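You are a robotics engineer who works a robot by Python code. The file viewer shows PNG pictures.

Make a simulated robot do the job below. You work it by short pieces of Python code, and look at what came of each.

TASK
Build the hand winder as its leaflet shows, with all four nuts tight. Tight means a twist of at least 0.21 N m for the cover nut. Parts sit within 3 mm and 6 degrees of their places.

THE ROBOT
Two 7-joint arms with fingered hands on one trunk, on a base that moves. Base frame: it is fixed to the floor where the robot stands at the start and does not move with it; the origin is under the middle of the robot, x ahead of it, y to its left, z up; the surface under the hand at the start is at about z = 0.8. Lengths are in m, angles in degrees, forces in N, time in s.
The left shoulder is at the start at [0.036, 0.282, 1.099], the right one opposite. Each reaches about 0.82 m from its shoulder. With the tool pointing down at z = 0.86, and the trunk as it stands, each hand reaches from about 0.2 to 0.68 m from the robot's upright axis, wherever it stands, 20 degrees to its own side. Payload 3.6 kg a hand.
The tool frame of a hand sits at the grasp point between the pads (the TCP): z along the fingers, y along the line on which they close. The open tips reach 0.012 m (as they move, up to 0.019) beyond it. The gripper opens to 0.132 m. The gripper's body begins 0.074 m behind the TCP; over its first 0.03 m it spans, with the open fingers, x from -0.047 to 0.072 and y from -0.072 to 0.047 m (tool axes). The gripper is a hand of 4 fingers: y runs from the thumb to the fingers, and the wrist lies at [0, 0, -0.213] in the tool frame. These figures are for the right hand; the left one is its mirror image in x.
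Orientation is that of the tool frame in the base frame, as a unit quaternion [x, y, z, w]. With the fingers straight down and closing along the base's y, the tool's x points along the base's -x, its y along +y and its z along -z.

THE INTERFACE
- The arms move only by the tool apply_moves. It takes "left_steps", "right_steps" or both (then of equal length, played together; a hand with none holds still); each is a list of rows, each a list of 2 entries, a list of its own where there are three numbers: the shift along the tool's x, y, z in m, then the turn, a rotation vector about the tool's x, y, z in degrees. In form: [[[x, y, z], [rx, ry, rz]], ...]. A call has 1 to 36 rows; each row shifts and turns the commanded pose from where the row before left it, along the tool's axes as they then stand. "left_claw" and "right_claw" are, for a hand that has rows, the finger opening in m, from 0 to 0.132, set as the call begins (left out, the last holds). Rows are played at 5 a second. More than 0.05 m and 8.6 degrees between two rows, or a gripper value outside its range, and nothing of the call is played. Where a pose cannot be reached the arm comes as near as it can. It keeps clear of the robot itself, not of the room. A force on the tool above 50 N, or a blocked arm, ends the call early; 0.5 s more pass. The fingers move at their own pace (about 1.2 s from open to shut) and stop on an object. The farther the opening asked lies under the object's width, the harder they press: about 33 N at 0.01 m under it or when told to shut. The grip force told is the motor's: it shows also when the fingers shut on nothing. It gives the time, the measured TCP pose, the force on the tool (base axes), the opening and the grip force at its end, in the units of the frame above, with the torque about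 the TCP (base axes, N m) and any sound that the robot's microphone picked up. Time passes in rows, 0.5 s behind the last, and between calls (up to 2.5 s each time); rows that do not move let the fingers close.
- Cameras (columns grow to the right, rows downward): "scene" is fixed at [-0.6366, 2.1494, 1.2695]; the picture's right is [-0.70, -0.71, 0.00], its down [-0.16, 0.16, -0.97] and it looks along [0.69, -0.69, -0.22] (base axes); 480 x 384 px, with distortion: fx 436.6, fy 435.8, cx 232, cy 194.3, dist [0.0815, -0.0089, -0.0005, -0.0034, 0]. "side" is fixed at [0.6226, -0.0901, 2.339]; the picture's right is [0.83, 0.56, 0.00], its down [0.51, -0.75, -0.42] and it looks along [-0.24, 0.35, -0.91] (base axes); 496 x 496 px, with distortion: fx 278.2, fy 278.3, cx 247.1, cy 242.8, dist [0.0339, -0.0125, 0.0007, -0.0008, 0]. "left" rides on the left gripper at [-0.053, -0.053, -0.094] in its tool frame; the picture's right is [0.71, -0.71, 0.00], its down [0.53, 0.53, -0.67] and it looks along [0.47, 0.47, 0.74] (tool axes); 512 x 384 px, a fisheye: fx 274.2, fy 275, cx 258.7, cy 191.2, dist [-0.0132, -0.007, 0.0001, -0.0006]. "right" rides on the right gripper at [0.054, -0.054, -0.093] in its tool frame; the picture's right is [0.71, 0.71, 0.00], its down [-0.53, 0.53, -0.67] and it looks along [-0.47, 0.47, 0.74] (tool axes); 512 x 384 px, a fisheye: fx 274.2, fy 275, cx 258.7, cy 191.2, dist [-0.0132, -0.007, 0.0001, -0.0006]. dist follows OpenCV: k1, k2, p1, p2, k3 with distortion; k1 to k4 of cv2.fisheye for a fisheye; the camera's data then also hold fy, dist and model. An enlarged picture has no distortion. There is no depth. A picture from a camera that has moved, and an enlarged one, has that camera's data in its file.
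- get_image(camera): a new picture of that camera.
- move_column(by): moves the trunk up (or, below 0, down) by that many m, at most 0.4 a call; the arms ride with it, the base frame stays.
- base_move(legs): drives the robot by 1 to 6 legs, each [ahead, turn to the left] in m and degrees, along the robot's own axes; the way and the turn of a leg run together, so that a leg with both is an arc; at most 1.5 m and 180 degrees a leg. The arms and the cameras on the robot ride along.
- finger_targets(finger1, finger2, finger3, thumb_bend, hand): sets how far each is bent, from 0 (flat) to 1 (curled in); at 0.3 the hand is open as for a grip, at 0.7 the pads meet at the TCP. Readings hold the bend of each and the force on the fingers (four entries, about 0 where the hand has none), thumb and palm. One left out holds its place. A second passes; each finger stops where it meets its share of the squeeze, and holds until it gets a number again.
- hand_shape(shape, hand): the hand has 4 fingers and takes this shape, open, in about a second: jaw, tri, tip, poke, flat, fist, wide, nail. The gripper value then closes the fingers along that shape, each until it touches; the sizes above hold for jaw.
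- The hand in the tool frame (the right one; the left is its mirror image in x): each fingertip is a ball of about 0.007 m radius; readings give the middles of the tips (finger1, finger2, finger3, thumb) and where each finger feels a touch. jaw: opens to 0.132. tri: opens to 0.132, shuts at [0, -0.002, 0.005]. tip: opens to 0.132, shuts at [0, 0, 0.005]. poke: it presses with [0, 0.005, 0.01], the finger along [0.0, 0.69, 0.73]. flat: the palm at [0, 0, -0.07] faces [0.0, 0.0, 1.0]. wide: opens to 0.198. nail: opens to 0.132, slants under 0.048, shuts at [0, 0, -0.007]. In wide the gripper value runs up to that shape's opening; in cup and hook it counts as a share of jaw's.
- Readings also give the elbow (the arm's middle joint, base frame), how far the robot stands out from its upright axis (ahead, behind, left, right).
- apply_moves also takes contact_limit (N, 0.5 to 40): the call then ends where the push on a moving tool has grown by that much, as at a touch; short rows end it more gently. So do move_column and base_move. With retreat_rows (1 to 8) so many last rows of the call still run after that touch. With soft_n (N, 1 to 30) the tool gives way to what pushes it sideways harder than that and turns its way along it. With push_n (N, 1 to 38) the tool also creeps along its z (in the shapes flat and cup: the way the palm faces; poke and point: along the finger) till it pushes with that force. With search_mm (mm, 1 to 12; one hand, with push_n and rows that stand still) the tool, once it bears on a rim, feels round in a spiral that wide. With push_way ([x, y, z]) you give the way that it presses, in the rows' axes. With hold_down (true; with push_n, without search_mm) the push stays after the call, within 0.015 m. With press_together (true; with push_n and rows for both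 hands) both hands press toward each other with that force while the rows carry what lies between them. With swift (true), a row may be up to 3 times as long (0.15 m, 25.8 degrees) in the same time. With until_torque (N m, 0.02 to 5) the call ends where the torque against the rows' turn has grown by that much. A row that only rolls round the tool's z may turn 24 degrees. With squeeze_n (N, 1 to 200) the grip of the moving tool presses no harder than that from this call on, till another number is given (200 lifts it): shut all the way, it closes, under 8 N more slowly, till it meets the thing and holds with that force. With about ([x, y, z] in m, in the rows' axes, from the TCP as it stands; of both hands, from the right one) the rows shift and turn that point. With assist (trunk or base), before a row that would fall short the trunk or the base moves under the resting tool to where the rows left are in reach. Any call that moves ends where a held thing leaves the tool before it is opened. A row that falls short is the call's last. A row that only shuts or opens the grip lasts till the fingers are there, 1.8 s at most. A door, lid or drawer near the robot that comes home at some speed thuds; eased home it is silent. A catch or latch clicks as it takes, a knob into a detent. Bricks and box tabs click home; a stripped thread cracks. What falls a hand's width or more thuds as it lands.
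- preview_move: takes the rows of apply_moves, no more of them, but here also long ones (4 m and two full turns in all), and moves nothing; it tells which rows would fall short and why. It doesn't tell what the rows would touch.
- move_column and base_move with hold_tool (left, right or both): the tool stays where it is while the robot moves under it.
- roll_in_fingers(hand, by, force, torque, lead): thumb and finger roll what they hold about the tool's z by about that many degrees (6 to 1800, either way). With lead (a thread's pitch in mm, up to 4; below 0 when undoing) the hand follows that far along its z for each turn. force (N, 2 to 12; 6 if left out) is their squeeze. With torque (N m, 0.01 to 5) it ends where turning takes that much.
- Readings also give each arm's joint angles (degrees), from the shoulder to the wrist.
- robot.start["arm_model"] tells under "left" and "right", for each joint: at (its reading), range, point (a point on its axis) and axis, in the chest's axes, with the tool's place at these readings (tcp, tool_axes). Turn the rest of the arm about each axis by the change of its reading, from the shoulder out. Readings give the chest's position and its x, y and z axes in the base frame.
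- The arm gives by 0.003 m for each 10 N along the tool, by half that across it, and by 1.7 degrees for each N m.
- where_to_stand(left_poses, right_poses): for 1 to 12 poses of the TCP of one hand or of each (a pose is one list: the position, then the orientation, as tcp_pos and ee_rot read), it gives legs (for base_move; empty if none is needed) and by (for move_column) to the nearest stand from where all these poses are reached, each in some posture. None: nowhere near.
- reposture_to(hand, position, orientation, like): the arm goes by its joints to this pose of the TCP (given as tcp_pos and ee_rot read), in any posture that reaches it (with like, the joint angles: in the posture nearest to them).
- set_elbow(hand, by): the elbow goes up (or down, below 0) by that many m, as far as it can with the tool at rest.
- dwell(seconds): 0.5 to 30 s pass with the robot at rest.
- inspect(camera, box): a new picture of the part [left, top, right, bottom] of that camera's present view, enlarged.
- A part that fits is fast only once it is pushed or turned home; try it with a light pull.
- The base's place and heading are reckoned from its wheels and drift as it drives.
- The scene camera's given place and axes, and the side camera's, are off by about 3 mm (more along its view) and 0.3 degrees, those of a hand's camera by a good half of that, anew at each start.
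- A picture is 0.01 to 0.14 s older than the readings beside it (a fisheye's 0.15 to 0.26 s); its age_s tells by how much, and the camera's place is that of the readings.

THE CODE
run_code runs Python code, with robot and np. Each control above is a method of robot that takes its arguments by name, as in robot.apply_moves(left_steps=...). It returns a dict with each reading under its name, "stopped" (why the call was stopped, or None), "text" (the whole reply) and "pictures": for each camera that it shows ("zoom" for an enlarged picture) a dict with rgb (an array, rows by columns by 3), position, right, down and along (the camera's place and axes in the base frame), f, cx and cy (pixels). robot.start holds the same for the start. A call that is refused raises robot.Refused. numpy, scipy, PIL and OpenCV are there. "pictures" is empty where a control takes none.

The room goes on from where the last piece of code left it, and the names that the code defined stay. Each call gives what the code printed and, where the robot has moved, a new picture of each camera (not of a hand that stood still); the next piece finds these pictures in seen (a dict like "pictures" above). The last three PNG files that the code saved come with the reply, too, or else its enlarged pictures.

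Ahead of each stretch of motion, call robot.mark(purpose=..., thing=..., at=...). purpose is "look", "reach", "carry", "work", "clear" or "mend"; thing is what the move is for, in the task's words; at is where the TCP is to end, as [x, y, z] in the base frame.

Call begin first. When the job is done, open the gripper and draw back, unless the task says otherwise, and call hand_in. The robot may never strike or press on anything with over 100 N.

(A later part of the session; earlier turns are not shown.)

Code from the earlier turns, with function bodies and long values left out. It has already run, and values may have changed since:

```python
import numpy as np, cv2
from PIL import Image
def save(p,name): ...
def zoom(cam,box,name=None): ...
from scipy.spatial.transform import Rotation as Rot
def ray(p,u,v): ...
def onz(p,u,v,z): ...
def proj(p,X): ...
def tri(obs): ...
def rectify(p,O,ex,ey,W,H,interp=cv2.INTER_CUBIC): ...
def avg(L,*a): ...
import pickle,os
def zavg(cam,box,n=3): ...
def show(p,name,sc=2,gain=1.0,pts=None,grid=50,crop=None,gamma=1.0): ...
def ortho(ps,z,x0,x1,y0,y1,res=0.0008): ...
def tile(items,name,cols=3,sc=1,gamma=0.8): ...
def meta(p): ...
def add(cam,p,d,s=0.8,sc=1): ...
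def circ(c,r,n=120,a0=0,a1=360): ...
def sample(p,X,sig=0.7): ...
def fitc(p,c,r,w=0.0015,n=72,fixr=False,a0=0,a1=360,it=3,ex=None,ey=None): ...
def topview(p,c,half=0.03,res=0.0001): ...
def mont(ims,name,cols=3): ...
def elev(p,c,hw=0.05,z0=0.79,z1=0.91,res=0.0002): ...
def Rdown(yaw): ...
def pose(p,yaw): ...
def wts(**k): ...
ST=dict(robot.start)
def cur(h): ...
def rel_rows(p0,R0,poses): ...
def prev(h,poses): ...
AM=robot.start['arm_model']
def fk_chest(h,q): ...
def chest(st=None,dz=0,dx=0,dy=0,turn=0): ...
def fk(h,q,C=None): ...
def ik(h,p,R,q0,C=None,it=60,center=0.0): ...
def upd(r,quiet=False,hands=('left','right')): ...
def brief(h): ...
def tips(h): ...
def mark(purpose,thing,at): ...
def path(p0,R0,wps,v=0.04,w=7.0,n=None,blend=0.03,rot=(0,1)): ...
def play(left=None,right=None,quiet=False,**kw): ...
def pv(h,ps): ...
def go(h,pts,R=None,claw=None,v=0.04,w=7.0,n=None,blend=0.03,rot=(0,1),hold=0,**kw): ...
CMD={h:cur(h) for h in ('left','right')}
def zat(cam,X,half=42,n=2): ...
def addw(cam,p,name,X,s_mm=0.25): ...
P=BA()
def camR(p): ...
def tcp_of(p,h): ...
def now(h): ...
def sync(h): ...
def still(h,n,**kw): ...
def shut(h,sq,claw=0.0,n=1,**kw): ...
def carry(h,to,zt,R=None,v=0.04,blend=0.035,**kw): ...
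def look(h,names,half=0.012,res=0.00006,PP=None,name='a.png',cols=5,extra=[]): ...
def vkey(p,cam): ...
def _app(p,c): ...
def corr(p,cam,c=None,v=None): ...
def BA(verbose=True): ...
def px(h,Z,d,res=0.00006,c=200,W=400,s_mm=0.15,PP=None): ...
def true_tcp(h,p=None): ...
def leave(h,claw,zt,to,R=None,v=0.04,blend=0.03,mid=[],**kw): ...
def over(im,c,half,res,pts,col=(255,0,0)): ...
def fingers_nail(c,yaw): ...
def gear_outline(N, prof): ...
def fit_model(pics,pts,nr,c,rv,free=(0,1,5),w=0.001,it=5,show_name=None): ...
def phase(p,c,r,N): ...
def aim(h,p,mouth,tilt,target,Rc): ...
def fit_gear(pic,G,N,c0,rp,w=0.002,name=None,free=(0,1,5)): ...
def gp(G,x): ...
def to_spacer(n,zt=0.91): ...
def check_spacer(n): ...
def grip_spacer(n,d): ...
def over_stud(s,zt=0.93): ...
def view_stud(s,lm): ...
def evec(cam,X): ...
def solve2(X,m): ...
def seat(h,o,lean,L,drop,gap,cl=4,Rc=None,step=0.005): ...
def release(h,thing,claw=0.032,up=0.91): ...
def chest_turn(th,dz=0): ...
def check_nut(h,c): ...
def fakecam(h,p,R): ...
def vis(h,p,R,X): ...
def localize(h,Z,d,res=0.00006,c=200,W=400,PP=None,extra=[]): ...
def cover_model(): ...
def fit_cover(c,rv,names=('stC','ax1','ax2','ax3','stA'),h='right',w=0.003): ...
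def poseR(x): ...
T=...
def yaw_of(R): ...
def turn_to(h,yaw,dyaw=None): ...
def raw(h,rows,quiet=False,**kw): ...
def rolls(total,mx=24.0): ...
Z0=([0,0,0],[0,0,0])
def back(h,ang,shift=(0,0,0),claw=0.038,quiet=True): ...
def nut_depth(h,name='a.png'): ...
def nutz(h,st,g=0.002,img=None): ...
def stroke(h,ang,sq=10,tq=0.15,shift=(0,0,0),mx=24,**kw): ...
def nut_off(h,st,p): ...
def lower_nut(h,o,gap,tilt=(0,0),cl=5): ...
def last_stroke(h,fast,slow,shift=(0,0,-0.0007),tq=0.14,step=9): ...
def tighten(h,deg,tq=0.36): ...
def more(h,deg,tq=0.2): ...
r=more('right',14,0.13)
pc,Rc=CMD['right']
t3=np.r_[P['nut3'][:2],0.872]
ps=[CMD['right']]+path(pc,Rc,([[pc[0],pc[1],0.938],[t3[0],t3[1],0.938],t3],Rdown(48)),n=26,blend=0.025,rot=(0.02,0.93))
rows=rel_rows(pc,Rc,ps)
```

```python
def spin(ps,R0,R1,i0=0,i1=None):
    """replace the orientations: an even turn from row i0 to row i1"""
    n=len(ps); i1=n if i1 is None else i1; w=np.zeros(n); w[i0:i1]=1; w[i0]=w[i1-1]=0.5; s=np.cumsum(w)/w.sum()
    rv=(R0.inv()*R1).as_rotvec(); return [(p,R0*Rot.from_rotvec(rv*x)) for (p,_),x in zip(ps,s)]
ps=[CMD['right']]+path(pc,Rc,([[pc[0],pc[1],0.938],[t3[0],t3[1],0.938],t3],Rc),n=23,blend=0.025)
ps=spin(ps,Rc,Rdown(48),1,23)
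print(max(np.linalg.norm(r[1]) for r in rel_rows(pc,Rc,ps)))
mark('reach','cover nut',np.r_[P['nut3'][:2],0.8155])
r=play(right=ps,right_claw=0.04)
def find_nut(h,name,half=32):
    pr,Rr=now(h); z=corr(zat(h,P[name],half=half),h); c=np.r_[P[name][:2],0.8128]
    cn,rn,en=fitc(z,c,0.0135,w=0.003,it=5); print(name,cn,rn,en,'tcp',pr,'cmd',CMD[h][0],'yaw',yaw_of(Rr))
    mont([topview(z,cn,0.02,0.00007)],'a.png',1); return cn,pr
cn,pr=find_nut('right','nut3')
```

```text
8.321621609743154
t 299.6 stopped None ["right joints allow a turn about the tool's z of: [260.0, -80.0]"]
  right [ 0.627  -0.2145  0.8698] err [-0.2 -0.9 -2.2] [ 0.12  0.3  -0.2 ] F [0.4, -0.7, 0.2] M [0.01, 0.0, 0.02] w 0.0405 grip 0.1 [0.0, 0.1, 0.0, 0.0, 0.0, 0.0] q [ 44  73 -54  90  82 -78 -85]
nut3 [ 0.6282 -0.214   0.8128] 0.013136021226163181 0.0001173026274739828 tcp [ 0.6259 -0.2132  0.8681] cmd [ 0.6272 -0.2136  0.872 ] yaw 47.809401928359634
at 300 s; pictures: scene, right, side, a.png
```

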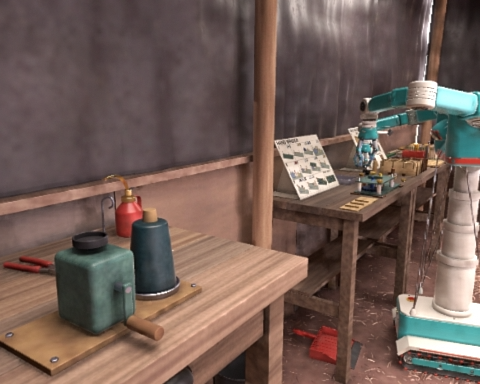

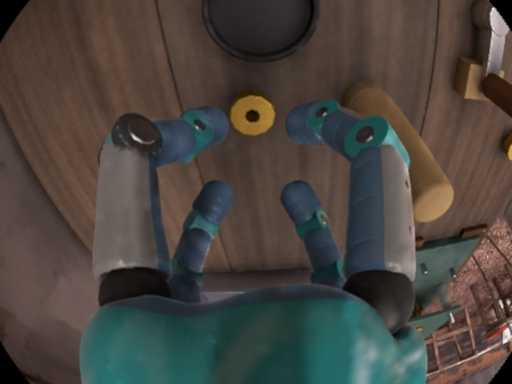

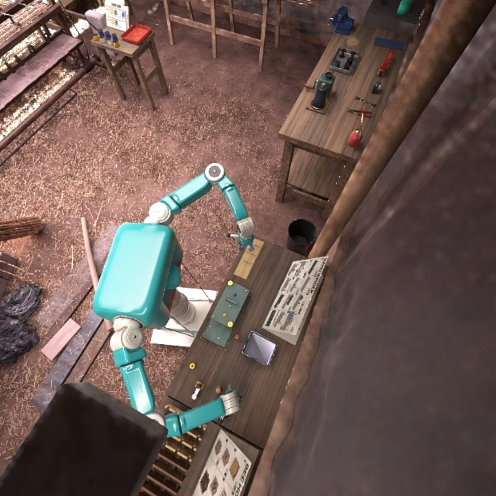

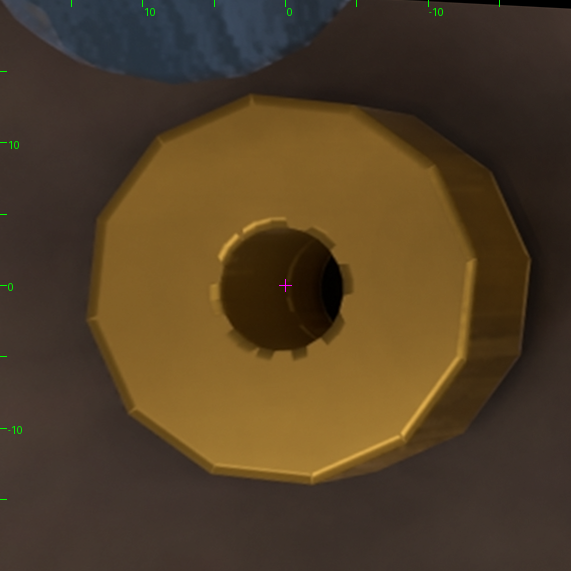

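```python
zD=zat('right',P['drum'],half=70); zK=zat('right',P['crankhub']*0.5+P['knob']*0.5,half=60); zP=zat('right',P['peg']-[0,0,0.04],half=75)
ims=[]
for z in (zD,zK,zP):
    show(z,'_t.png',1.0,gamma=0.6,grid=0); ims.append(Image.open('_t.png').copy())
os.remove('_t.png'); mont(ims,'b.png',3)
t=np.array([0.6294,-0.2136,0.8165])
r=go('right',[[t[0],t[1],0.85],t],Rdown(50),n=5,blend=0.02)
pr,Rr=now('right'); z=corr(zat('right',P['nut3'],half=45),'right')
cn,rn,en=fitc(z,np.r_[pr[:2],0.8127],0.0135,w=0.003,it=5); print('nut-tcp',(cn-pr)*1000,rn,en)
if np.linalg.norm((cn-pr)[:2])<0.003:
    r=shut('right',10,n=2)
    d3,e,zc,cc=check_nut('right',now('right')[0])
```

```text
t 301.0 stopped None ["right joints allow a turn about the tool's z of: [340.0, -80.0]"]
  right [ 0.6283 -0.2142  0.8158] err [-1.1 -0.6 -0.7] [ 0.42  0.19 -0.2 ] F [-1.4, -0.2, 0.8] M [-0.01, -0.02, -0.01] w 0.0405 grip 0.1 [0.1, 0.0, 0.1, 0.0, 0.0, 0.0] q [ 41  68 -56  84  78 -73 -88]
nut-tcp [-0.6409 -2.0006 -0.5207] 0.01330102243822185 0.00010024543801046739
t 302.5 stopped None ['left_mean force: [0.18, -0.12, -0.13]', 'right_mean force: [-0.06, -0.11, 0.33]', 'right_touch: [[0.0133, 0.0004, 0.0055], [-0.001, 0.0138, 0.0055], [-0.0133, -0.0013, 0.0057], [0.0015, -0.0133, 0.0045]]', "right joints allow a turn about the tool's z of: [340.0, -80.0]"]
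  right [ 0.6284 -0.2143  0.8158] err [-1.  -0.7 -0.7] [ 0.31  0.15 -0.46] F [-0.3, 0.2, -0.2] M [0.02, 0.0, 0.02] w 0.0217 grip 10.1 [9.8, 9.2, 9.6, 0.1, 9.1, 0.0] q [ 41  68 -56  84  78 -73 -88]
  tips [[17.1, 0.2, 5.5], [0.1, 16.6, 4.7], [-17.3, -0.4, 5.6], [0.2, -16.7, 5.6]]
tcp err [-2.4  0.6 -3.2] [ 0.38  0.05 -0.31] nut-tcp [-0.55 -0.72  0.  ] [-0.47 -0.68  0.  ] 0.0043337800978966055 0.013561917683215385 2.126662428210147e-05 0.00010911044348891499
at 303 s; pictures: scene, right, side, b.png, a.png
```

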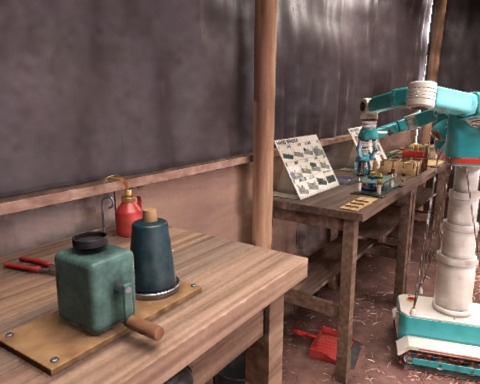

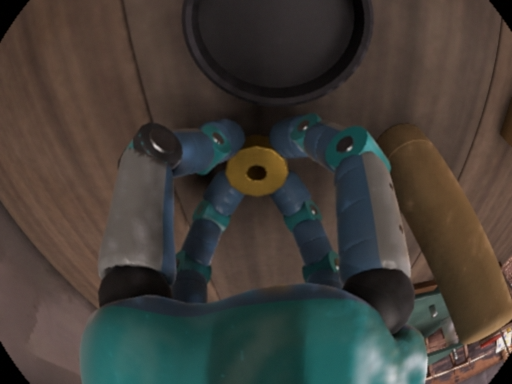

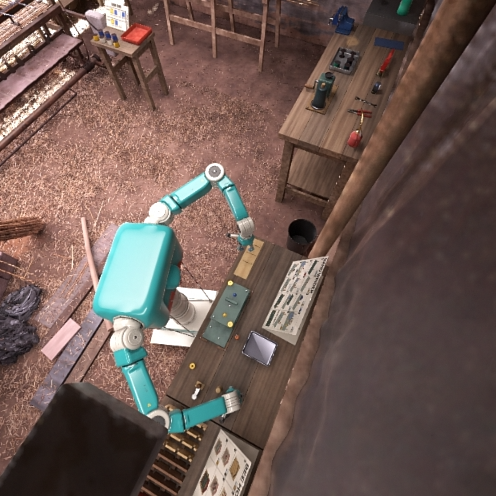

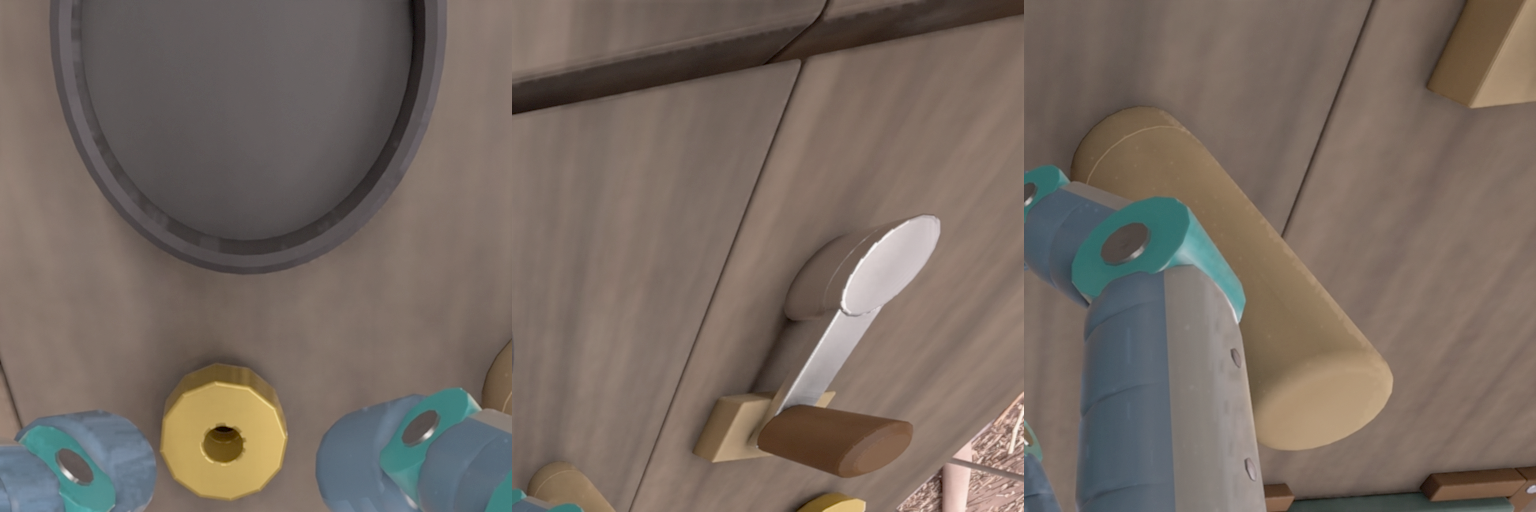

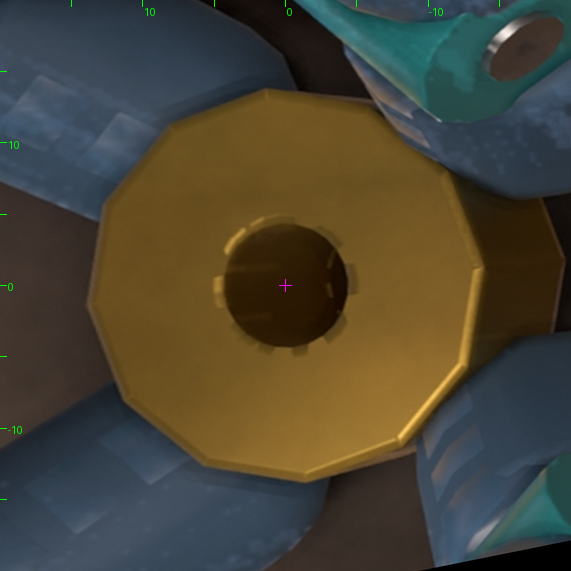

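```python
P['hA']=np.r_[P['stA'][:2],0.8645]; P['hD']=np.r_[P['stD'][:2],0.8645]
names=['stB','stC','stD','brassT','ax2','blueT','sNL','sFL','hA']
pc,Rc=CMD['right']; tA=np.r_[P['stA'][:2],0.907]
for yw in (145,155,165):
    print(yw,dict(zip(names,vis('right',tA,Rdown(yw),np.array([P[n] for n in names])).round().astype(int).tolist())))
ps=path(pc,Rc,([[pc[0],pc[1],0.935],[tA[0],tA[1],0.935],tA],Rc),n=20,blend=0.03)
ps=spin(ps,Rc,Rdown(155),5,19)
rows=rel_rows(pc,Rc,ps); print(max(np.linalg.norm(r[1]) for r in rows),max(np.linalg.norm(r[0]) for r in rows),ps[4][0],ps[5][0])
pv('right',ps)
```

```text
145 {'stB': 39, 'stC': 2, 'stD': 44, 'brassT': 49, 'ax2': 0, 'blueT': 0, 'sNL': 0, 'sFL': 53, 'hA': 0}
155 {'stB': 20, 'stC': 22, 'stD': 13, 'brassT': 24, 'ax2': 0, 'blueT': 0, 'sNL': 0, 'sFL': 57, 'hA': 0}
165 {'stB': 0, 'stC': 46, 'stD': 0, 'brassT': 0, 'ax2': 0, 'blueT': 0, 'sNL': 0, 'sFL': 53, 'hA': 0}
8.076923076923098 0.04217378766187451 [ 0.624  -0.2033  0.9307] [ 0.6049 -0.1665  0.935 ]
every row is in reach
at 303 s; pictures: scene, side
```

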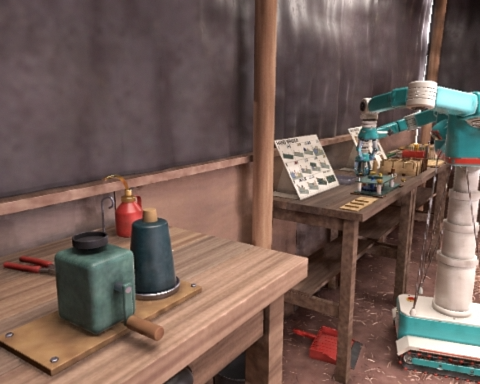

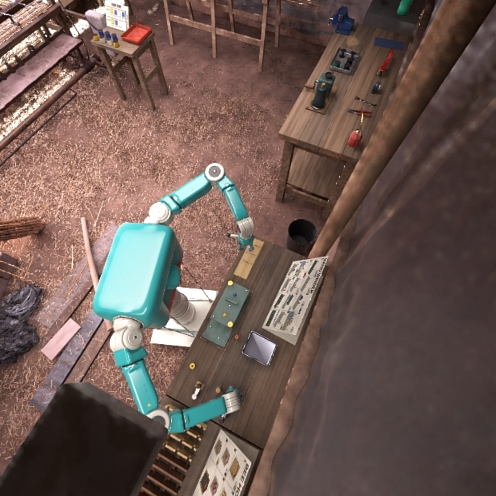

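```python
mark('carry','cover nut',tA)
r=play(right=ps)
Z=look('right',['stB','stC','stD','brassT','sFL','hA'],cols=3)
```

```text
t 306.9 stopped None ['right_touch: [[0.0133, 0.0006, 0.0043], [-0.0005, 0.0128, 0.0045], [-0.013, -0.0013, 0.0048], [0.0009, -0.0131, 0.0054]]', "right joints allow a turn about the tool's z of: [330.0, -20.0]"]
  right [0.3949 0.235  0.9063] err [-1.2 -0.1 -0.7] [ 0.19  0.31 -0.07] F [0.4, 0.2, -0.4] M [0.03, -0.01, 0.01] w 0.0217 grip 10.2 [9.7, 8.5, 9.5, 0.0, 8.7, 0.0] q [  79    8  -70   66   76  -88 -146]
at 307 s; pictures: scene, right, side, a.png
```

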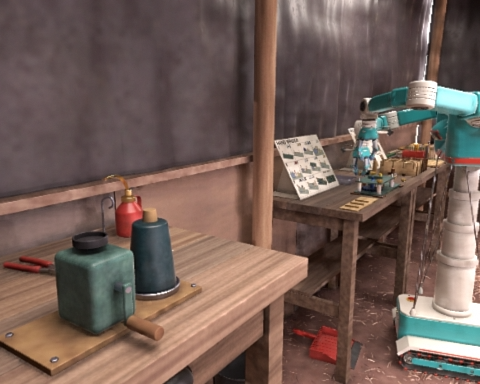

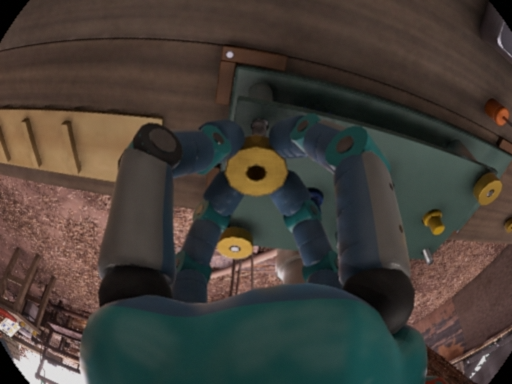

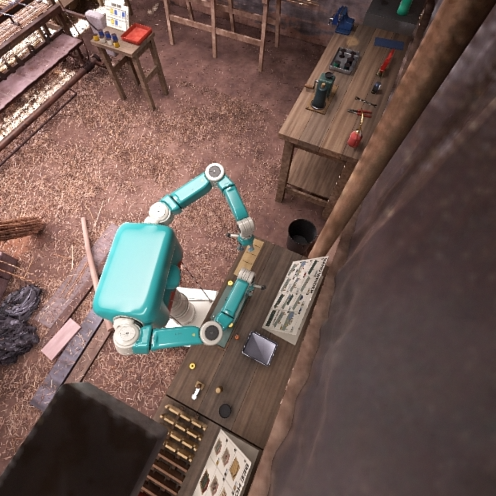

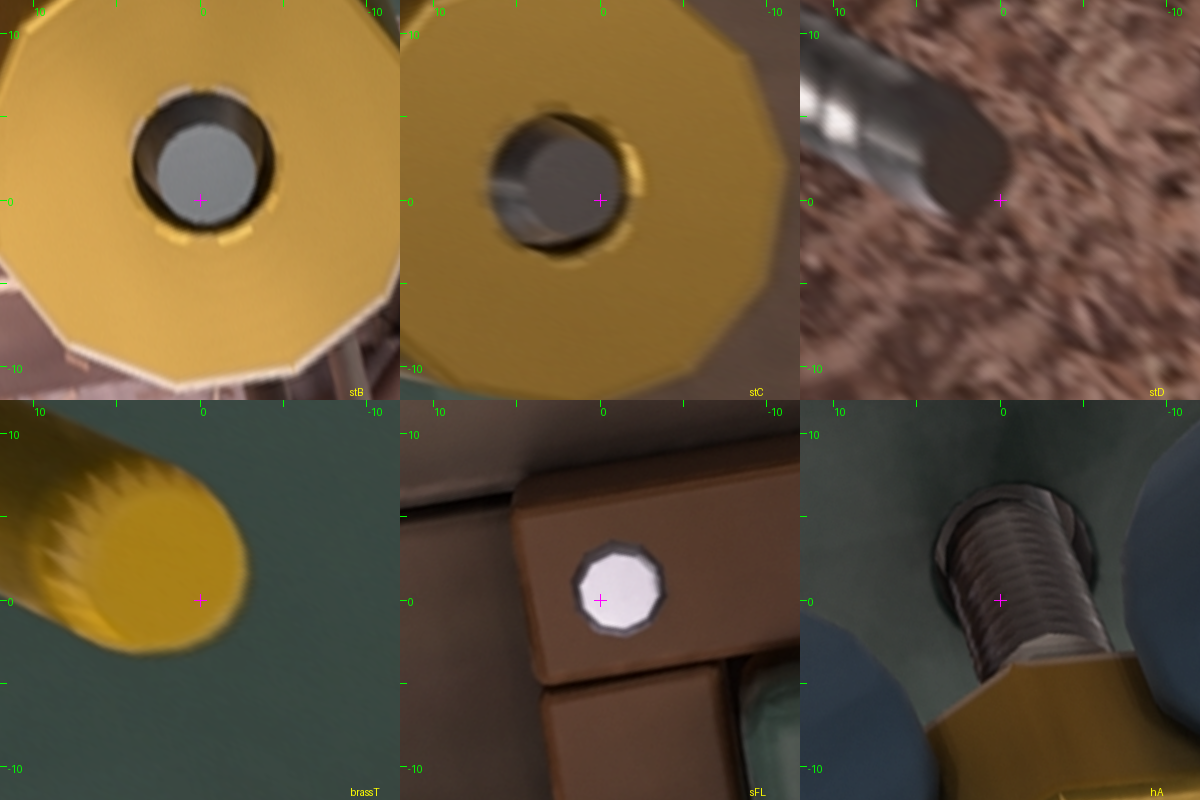

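```python
p,R=localize('right',Z,{'stB':(207,174),'stC':(572,183),'stD':(965,165),'brassT':(165,568),'sFL':(619,589),'hA':(1011,564)})
o=nut_off('right','stA',p)
zl=corr(zat('left',P['stA']+[0,0,0.01],half=30),'left'); mont([elev(zl,P['stA'],0.025,0.86,0.92,0.00008)],'b.png',1); print(evec('left',P['stA']) if 'evec' in globals() else '', zl['position'])
```

```text
res mm [ 0.24 -0.46 -0.32 -0.13  0.17  0.07  0.3   0.35 -0.13 -0.43 -0.25  0.65] tcp [0.395  0.2362 0.9068] err [-1.1  1.1 -0.2] [0.38 0.21 0.08]
nut-tcp [ 0.5  -0.21  0.  ] r 13.38 4.32 tips centre [-0.07  0.09  0.  ] nut-stud [-0.62  0.86 28.05] tilt [0.38 0.21 0.  ]
[-0.5858 -0.8104] [0.2148 0.3661 1.1031]
at 307 s; pictures: a.png, b.png
```

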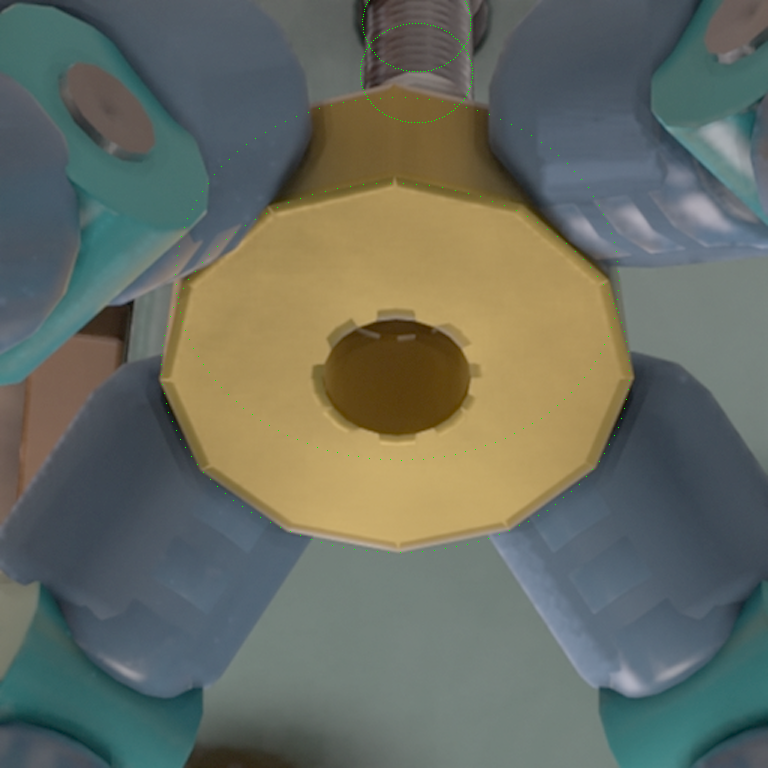

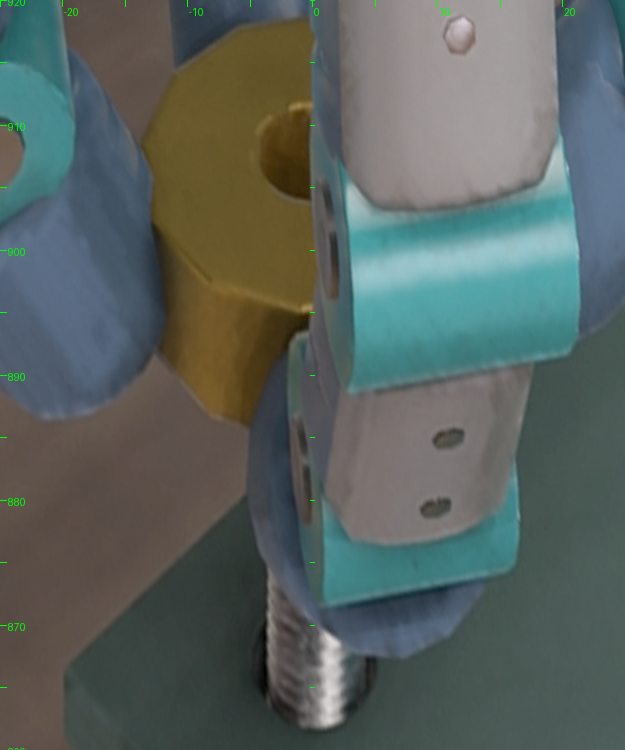

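```python
mark('carry','cover nut',np.r_[P['stA'][:2],0.882])
r=lower_nut('right',(-0.0006,0.0009),0.0278,(0.3,0.2))
g,o=nutz('right','stA',0.0035)
```

```text
t 308.9 stopped None ['right_touch: [[0.013, 0.0011, 0.0049], [-0.001, 0.013, 0.0051], [-0.0134, -0.0016, 0.0056], [0.0008, -0.013, 0.0043]]', "right joints allow a turn about the tool's z of: [330.0, -20.0]"]
  right [0.3965 0.2338 0.8815] err [-0.2 -0.4  0.3] [ 0.41  0.17 -0.18] F [0.5, 0.0, 4.7] M [0.07, 0.01, 0.01] w 0.0218 grip 9.8 [10.1, 9.1, 9.8, 0.0, 9.3, 0.0] q [  77    7  -72   63   74  -86 -147]
  tips [[17.1, 0.2, 5.5], [0.1, 16.6, 4.7], [-17.3, -0.4, 5.6], [0.2, -16.7, 5.6]]
nut top - stud tip 3.36 mm stud-tcp [ 0.03 -0.36 -3.89] r 13.62 fit 0.026
at 309 s; pictures: scene, right, side, a.png
```

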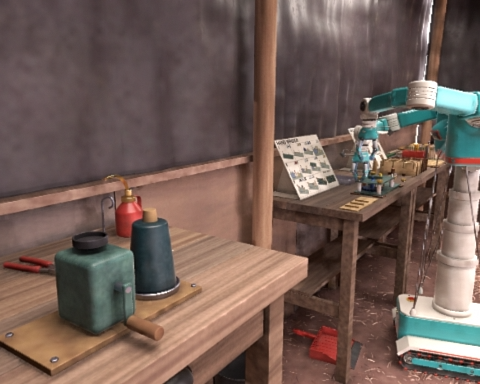

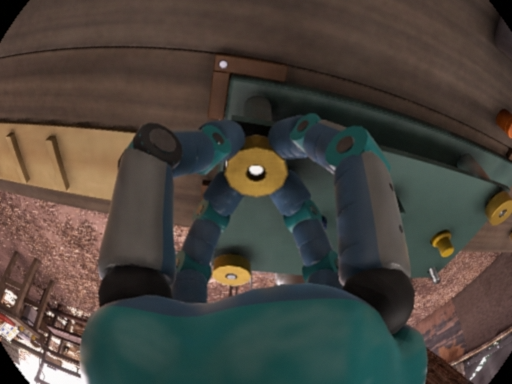

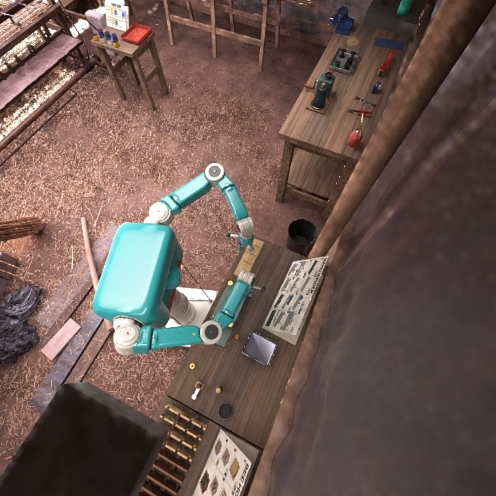

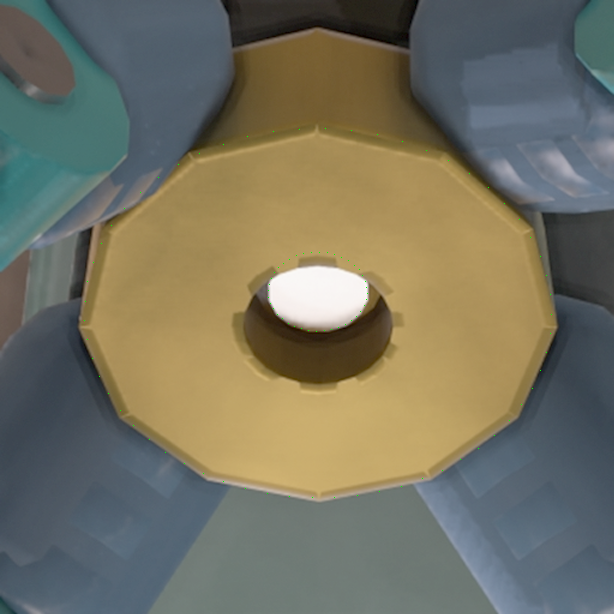

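```python
mark('work','cover nut',np.r_[P['stA'][:2],0.879])
print(ST['right_elbow'])
r=raw('right',rolls(298),push_n=3,until_torque=0.2); tips('right'); print(ST['right_elbow'])
g1,o=nutz('right','stA',0.0024,'b.png')
if not r['stopped'] and g1<0.0029:
    back('right',300)
    r=stroke('right',300,shift=(0,0,0.001))
    g2,o=nutz('right','stA',0.0014)
    if not r['stopped'] and 0.0009<g2<g1-0.0005:
        back('right',300)
        r=stroke('right',300,shift=(0,0,-0.001))
        g3,o=nutz('right','stA',0.0004)
```

```text
[0.4101, -0.0553, 1.1274]
t 312.5 stopped None ['right_touch: [[0.013, 0.0012, 0.0051], [-0.0006, 0.0128, 0.0053], [-0.0133, -0.0013, 0.005], [0.0008, -0.013, 0.0047]]', "right joints allow a turn about the tool's z of: [0.0, -320.0]"]
  right [0.3965 0.233  0.8813] err [0. 0. 0.] [-0.1   0.31 -0.28] F [0.8, 0.8, 3.4] M [0.02, 0.0, 0.04] w 0.0222 grip 9.9 [10.5, 9.1, 9.3, 0.0, 10.0, 0.1] q [  57  -10  -32   62   28 -108  134]
  tips [[17.1, 0.2, 5.5], [0.1, 16.6, 4.7], [-17.3, -0.4, 5.6], [0.2, -16.7, 5.6]]
[0.3342, -0.041, 1.0341]
nut top - stud tip 1.72 mm stud-tcp [ 0.36 -0.66 -3.26] r 13.65 fit 0.022
t 320.4 stopped None ['right_touch: [[0.0128, 0.0001, 0.005], [-0.0005, 0.0131, 0.0045], [-0.0135, -0.0001, 0.005], [-0.0001, -0.0136, 0.0053]]', "right joints allow a turn about the tool's z of: [0.0, -320.0]"]
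  right [0.3976 0.2344 0.8789] err [ 1.1  1.4 -3.4] [-0.1   0.31 -0.28] F [-0.5, 0.6, -0.1] M [0.03, 0.0, 0.05] w 0.0227 grip 9.9 [8.7, 7.8, 9.0, 0.0, 8.2, 0.0] q [  58   -9  -34   61   30 -107  135]
  tips [[16.5, -0.4, 5.2], [0.6, 17.0, 5.6], [-17.9, -0.5, 4.9], [0.3, -17.1, 5.1]]
nut top - stud tip 0.90 mm stud-tcp [-0.   -0.97 -1.44] r 13.63 fit 0.033
at 320 s; pictures: scene, right, side, b.png, a.png
```

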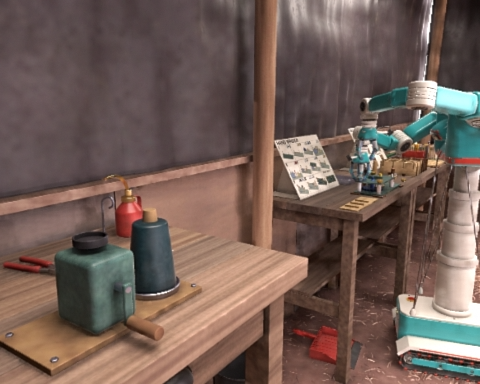

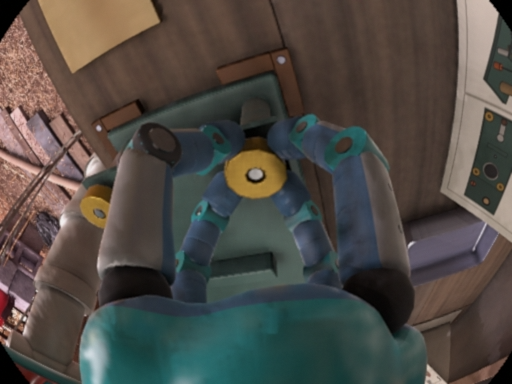

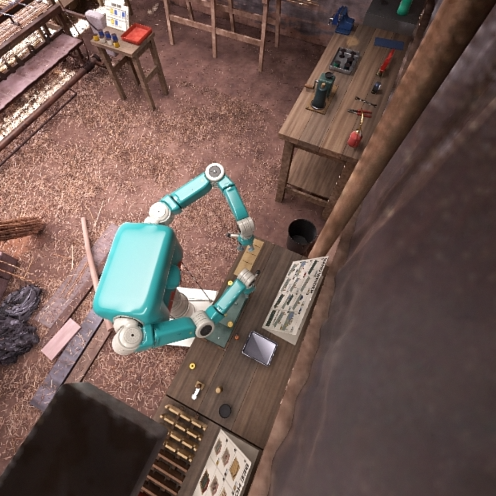

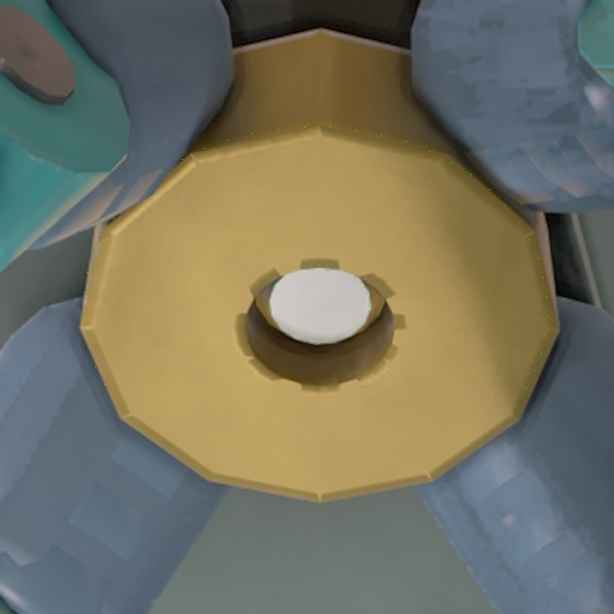

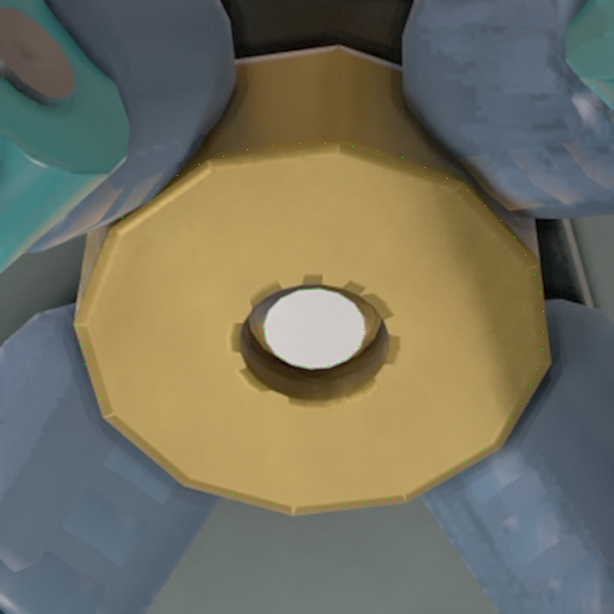

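```python
back('right',300)
r=stroke('right',300,shift=(0,0,-0.0004))
g3,o=nutz('right','stA',0.0004,'b.png')
def final_stroke(h,fast,slow,shift=(0,0,-0.0007),tq=0.27,step=8,sq=20):
    sh=CMD[h][1].inv().apply(shift)
    rows=[(sh,[0,0,0]),Z0]
    n=int(np.ceil((fast-12)/24)); rows+=[([0,0,0],[0,0,12])]+[([0,0,0],[0,0,(fast-12)/n])]*n
    rows+=[([0,0,0],[0,0,step])]*int(slow/step)
    y0=yaw_of(CMD[h][1])
    r=raw(h,rows,squeeze_n=sq,until_torque=tq,**{h+'_claw':0.0}); tips(h); print('turned',(y0-yaw_of(cur(h)[1]))%360); return r
if not r['stopped']:
    back('right',300)
    r=final_stroke('right',170,128,tq=0.22)
    g4,o=nutz('right','stA',-0.0005)
```

```text
t 328.8 stopped None ['right_touch: [[0.0127, 0.0012, 0.0048], [-0.0007, 0.0127, 0.0052], [-0.0142, -0.0011, 0.0053], [0.0013, -0.0147, 0.0052]]', "right joints allow a turn about the tool's z of: [0.0, -320.0]"]
  right [0.3966 0.2335 0.881 ] err [ 0.1  0.5 -0.9] [ 0.01  0.34 -0.02] F [-2.7, -0.4, -0.3] M [-0.03, 0.05, 0.03] w 0.024 grip 10.0 [5.9, 5.2, 6.6, 0.0, 6.7, 0.0] q [  58   -9  -34   62   30 -107  135]
  tips [[17.9, 0.3, 4.3], [-0.3, 17.3, 4.8], [-17.8, -0.1, 5.6], [-0.1, -18.6, 4.5]]
nut top - stud tip 0.34 mm stud-tcp [ 0.3   0.55 -0.69] r 13.46 fit 0.01
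t 340.5 stopped stopped in row 24 (right hand): the torque grew by the amount asked; the commanded pose is now the measured one ['right_touch: [[0.0122, 0.0, 0.0047], [0.0003, 0.0133, 0.0041], [-0.013, 0.0003, 0.004], [-0.0005, -0.0124, 0.0035]]', "right joints allow a turn about the tool's z of: [20.0, -300.0]", 'stopped in row 24 (right hand): the torque grew by the amount asked; the commanded pose is now the measured one']
  right [0.3967 0.2342 0.8802] err [0. 0. 0.] [-0.05  0.28 -0.  ] F [-0.4, 1.5, 0.3] M [0.0, 0.0, 0.09] w 0.0245 grip 19.8 [17.3, 17.7, 16.1, 0.1, 18.2, 0.0] q [  59   -6  -38   62   35 -105  115]
  tips [[15.8, 0.1, 3.7], [-0.1, 16.1, 4.0], [-17.3, 0.3, 3.8], [0.1, -16.4, 3.8]]
turned 277.4099807969171
nut top - stud tip -0.57 mm stud-tcp [0.29 0.45 0.16] r 12.97 fit 0.008
at 341 s; pictures: scene, right, side, b.png, a.png
```

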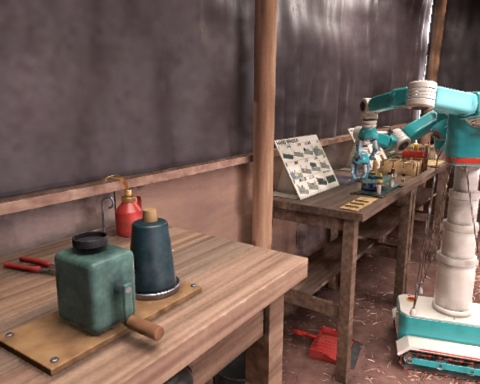

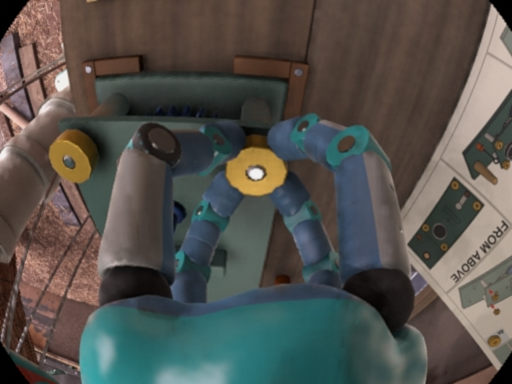

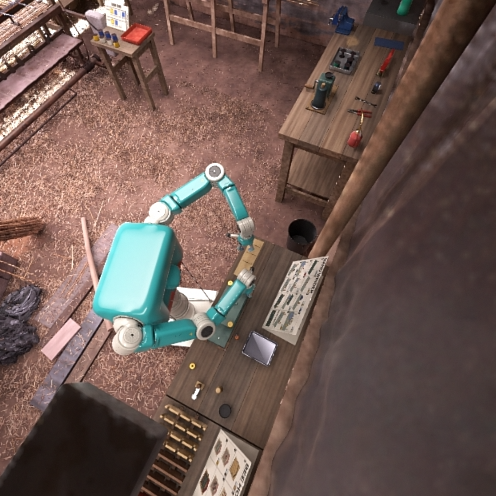

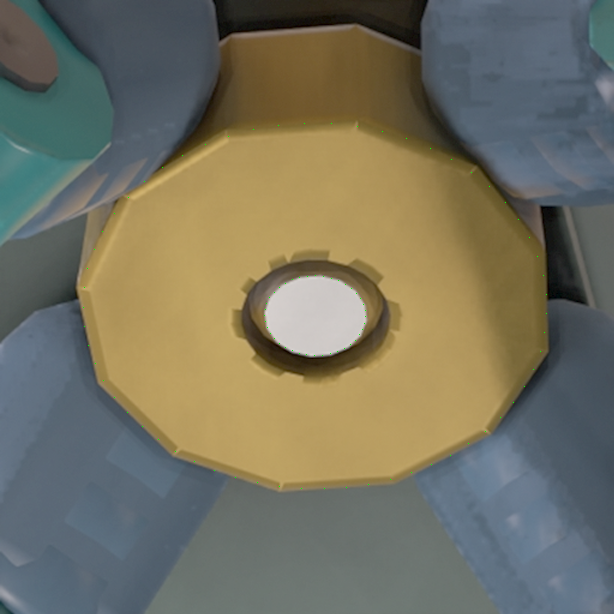

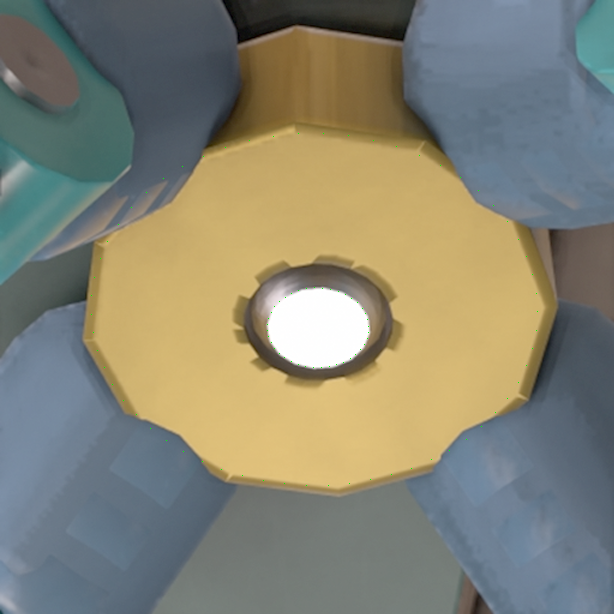

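```python
r=more('right',18,0.3)
```

```text
t 343.8 stopped None ['left_mean force: [0.21, -0.4, -0.26]', 'right_mean force: [0.73, 1.49, -0.17]', 'right_touch: [[0.0116, 0.0001, 0.0039], [0.0001, 0.0133, 0.0033], [-0.0124, 0.0005, 0.0038], [0.0001, -0.0131, 0.0034]]', "right joints allow a turn about the tool's z of: [10.0, -320.0]"]
  right [0.3969 0.2342 0.88  ] err [ 0.2  0.  -0.2] [-0.09  0.43  0.25] F [0.6, 1.8, -0.2] M [0.06, 0.0, 0.31] w 0.0249 grip 20.1 [17.8, 19.3, 16.4, 0.1, 19.3, 0.0] q [  58   -8  -34   62   31 -106  130]
turned 17.8 torque [0.06, 0.0, 0.31]
at 344 s; pictures: scene, right, side
```

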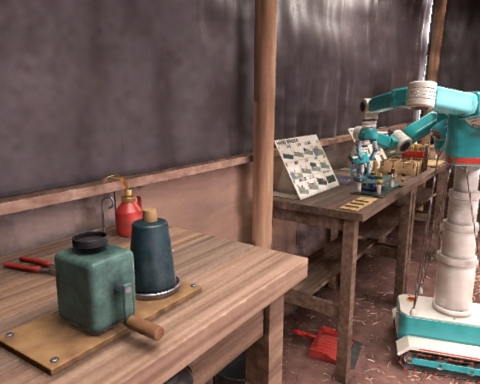

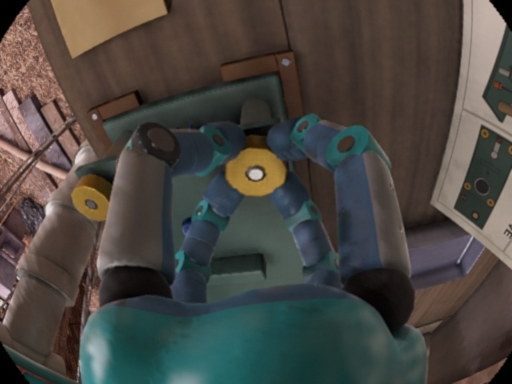

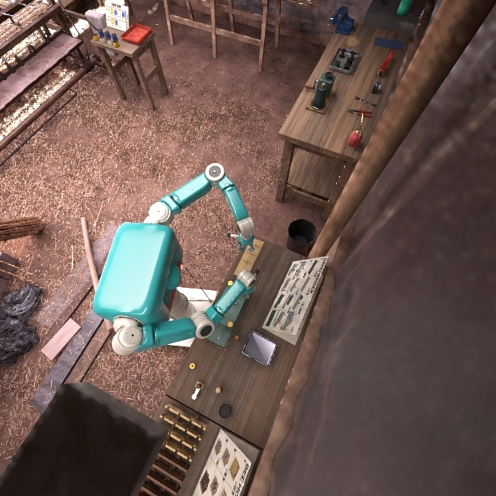

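```python
q0=[60,40,-70,100,70,-90,0]
for dz in (0,0.06,0.09,0.12,0.15):
    C=chest(dz=dz); o=[]
    for n,Xx in T.items():
        if n.startswith(('nut2','nut3','A','C')): continue
        q,e,m=ik('right',Xx,Rdown(9),q0,C,center=0.5)
        rng=np.array(AM['right']['range']); mm=np.minimum(q-rng[:,0],rng[:,1]-q)[:6]
        o.append('%s:%d(j%d)%s'%(n,mm.min(),mm.argmin()+1,'!' if e>0.002 else ''))
    print(dz,' '.join(o))
def PQ(x,yaw): return [float(v) for v in x]+[float(v) for v in Rdown(yaw).as_quat()]
print(robot.where_to_stand(right_poses=[PQ(T['nut4'],45),PQ(T['nut4hh'],45),PQ(T['drum'],0),PQ(T['blue'],0),PQ(T['pGuide'],0)])['text'].split('\n')[:3])
```

```text
0 nut4:5(j4) nut4h:0(j4)! nut4hh:0(j4)! drum:50(j6) drumh:41(j6) knob:17(j4) hub:22(j4) hubh:14(j4) peg:34(j4) pegh:31(j4) guide:38(j6) D:20(j4) Dh:18(j4) blue:34(j6) brass:32(j4) pPeg:19(j4) pGuide:12(j4) pGuideL:19(j4)
0.06 nut4:15(j4) nut4h:6(j4) nut4hh:0(j4) drum:56(j6) drumh:47(j6) knob:24(j4) hub:30(j4) hubh:18(j4) peg:39(j4) pegh:34(j4) guide:41(j6) D:26(j4) Dh:22(j4) blue:36(j6) brass:35(j6) pPeg:24(j4) pGuide:18(j4) pGuideL:26(j4)
0.09 nut4:20(j4) nut4h:11(j4) nut4hh:4(j4) drum:58(j6) drumh:49(j6) knob:28(j4) hub:35(j4) hubh:21(j4) peg:42(j4) pegh:36(j4) guide:44(j6) D:30(j4) Dh:25(j4) blue:34(j2) brass:36(j6) pPeg:27(j4) pGuide:21(j4) pGuideL:31(j4)
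0.12 nut4:25(j4) nut4h:15(j4) nut4hh:8(j4) drum:60(j6) drumh:52(j6) knob:32(j4) hub:40(j4) hubh:25(j4) peg:46(j4) pegh:39(j4) guide:46(j6) D:34(j4) Dh:28(j4) blue:32(j2) brass:38(j6) pPeg:31(j4) pGuide:25(j4) pGuideL:36(j4)
0.15 nut4:31(j4) nut4h:21(j4) nut4hh:12(j4) drum:57(j4) drumh:55(j6) knob:38(j4) hub:46(j4) hubh:29(j4) peg:50(j4) pegh:42(j4) guide:49(j6) D:38(j6) Dh:32(j4) blue:30(j2) brass:39(j6) pPeg:35(j4) pGuide:29(j4) pGuideL:42(j4)
['legs: []', 'by: 0.0']
at 344 s; pictures: scene, side
```

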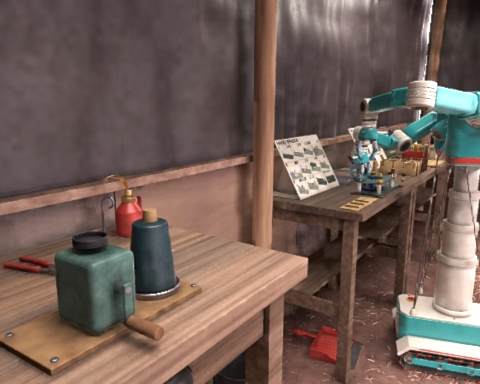

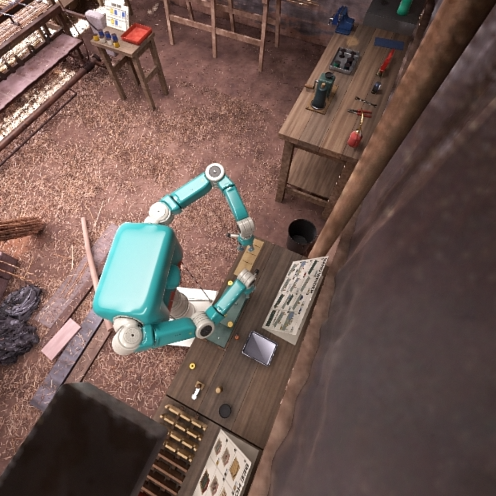

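```python
mark('clear','cover nut',CMD['right'][0]+[0,0,0.12])
still('right',1,right_claw=0.04,quiet=True)
r=robot.move_column(by=0.12); upd(r)
for h in ('left','right'): CMD[h]=(CMD[h][0]+[0,0,0.12],CMD[h][1]); print(h,(cur(h)[0]-CMD[h][0])*1000,(now(h)[0]-CMD[h][0])*1000)
pc,Rc=CMD['right']; t4=np.r_[P['nut4'][:2],0.868]
ps=path(pc,Rc,([[0.385,-0.12,0.935],[t4[0],t4[1],0.895],t4],Rc),n=20,blend=0.04)
ps=spin(ps,Rc,Rdown(15),0,20)
rows=rel_rows(pc,Rc,ps); print(max(np.linalg.norm(r[1]) for r in rows),max(np.linalg.norm(r[0]) for r in rows),sum(r[1][2] for r in rows))
pv('right',ps+[(np.r_[t4[:2],0.8155],ps[-1][1])])
```

```text
t 347.4 stopped None []
  left [0.2791 0.4036 1.129 ] err [ -0.9  -1.4 119. ] [ 0.07 -0.09  0.21] F [-0.2, 0.8, -0.1] M [0.02, -0.01, 0.0] w 0.0405 grip 0.0 [0.1, 0.0, 0.1, 0.0, 0.0, 0.1] q [  73   62  -64  108  -89   92 -162]
  right [0.3966 0.2359 0.9977] err [ -0.1   1.7 117.5] [-0.02  0.57 -0.26] F [0.0, -0.2, -0.2] M [-0.01, 0.0, 0.0] w 0.0387 grip 0.0 [0.0, 0.0, 0.0, 0.1, 0.0, 0.0] q [  58   -8  -35   60   32 -105  131]
left [-0.9 -1.4 -1. ] [-0.2698 -0.7609 -0.63  ]
right [-0.1  1.7 -2.5] [-0.7066  0.8993 -3.4504]
8.074249475088733 0.03252986354469487 -153.40993823973608
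every row is in reach
at 347 s; pictures: scene, right, left, side
```

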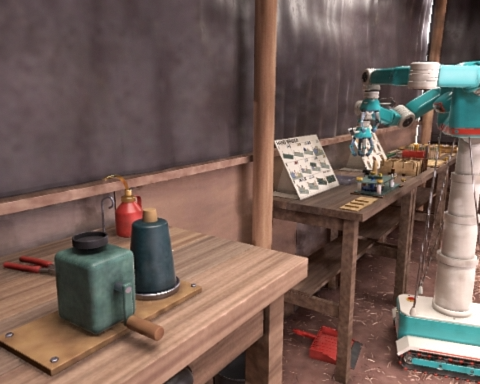

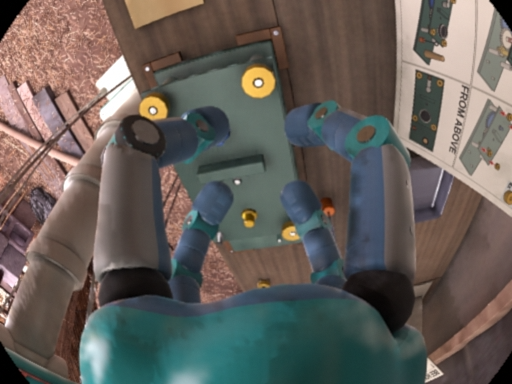

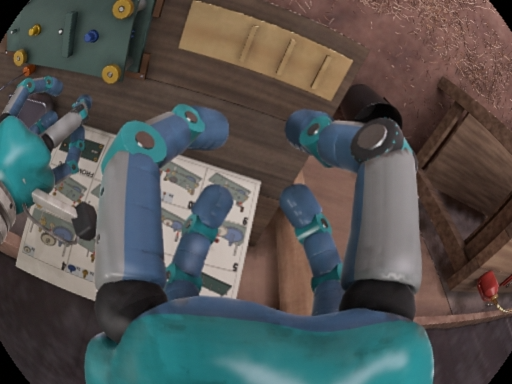

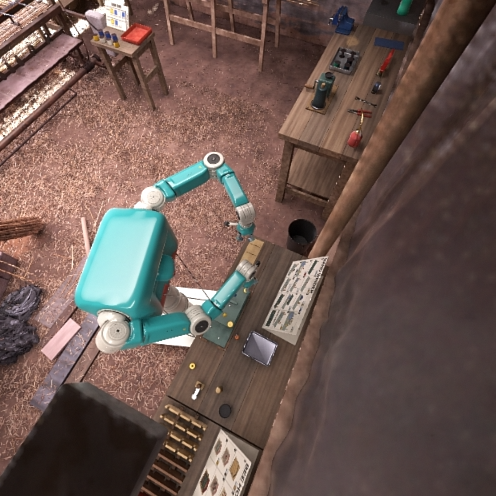

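```python
za=zavg('right',[395,40,512,200],2); show(za,'b.png',2.0,grid=0,gamma=1.0)
zb=zavg('right',[395,0,512,110],2); show(zb,'c.png',2.0,grid=0,gamma=1.0)
mark('reach','cover nut',np.r_[P['nut4'][:2],0.8155])
r=play(right=ps)
cn,pr=find_nut('right','nut4')
```

```text
t 351.8 stopped None ["right joints allow a turn about the tool's z of: [270.0, -210.0]"]
  right [ 0.3766 -0.2193  0.8682] err [-2.  -1.1  0.2] [-0.01  0.11 -0.52] F [0.0, 0.1, -0.8] M [0.0, 0.03, -0.04] w 0.0387 grip 0.1 [0.1, 0.0, 0.1, 0.1, 0.0, 0.0] q [ 30  75 -79 128  46 -62  -6]
nut4 [ 0.3784 -0.2177  0.8128] 0.01348323377175146 0.00012066171791944645 tcp [ 0.3744 -0.2177  0.8674] cmd [ 0.3786 -0.2182  0.868 ] yaw 14.50956443947524
at 352 s; pictures: scene, right, side, b.png, c.png, a.png
```

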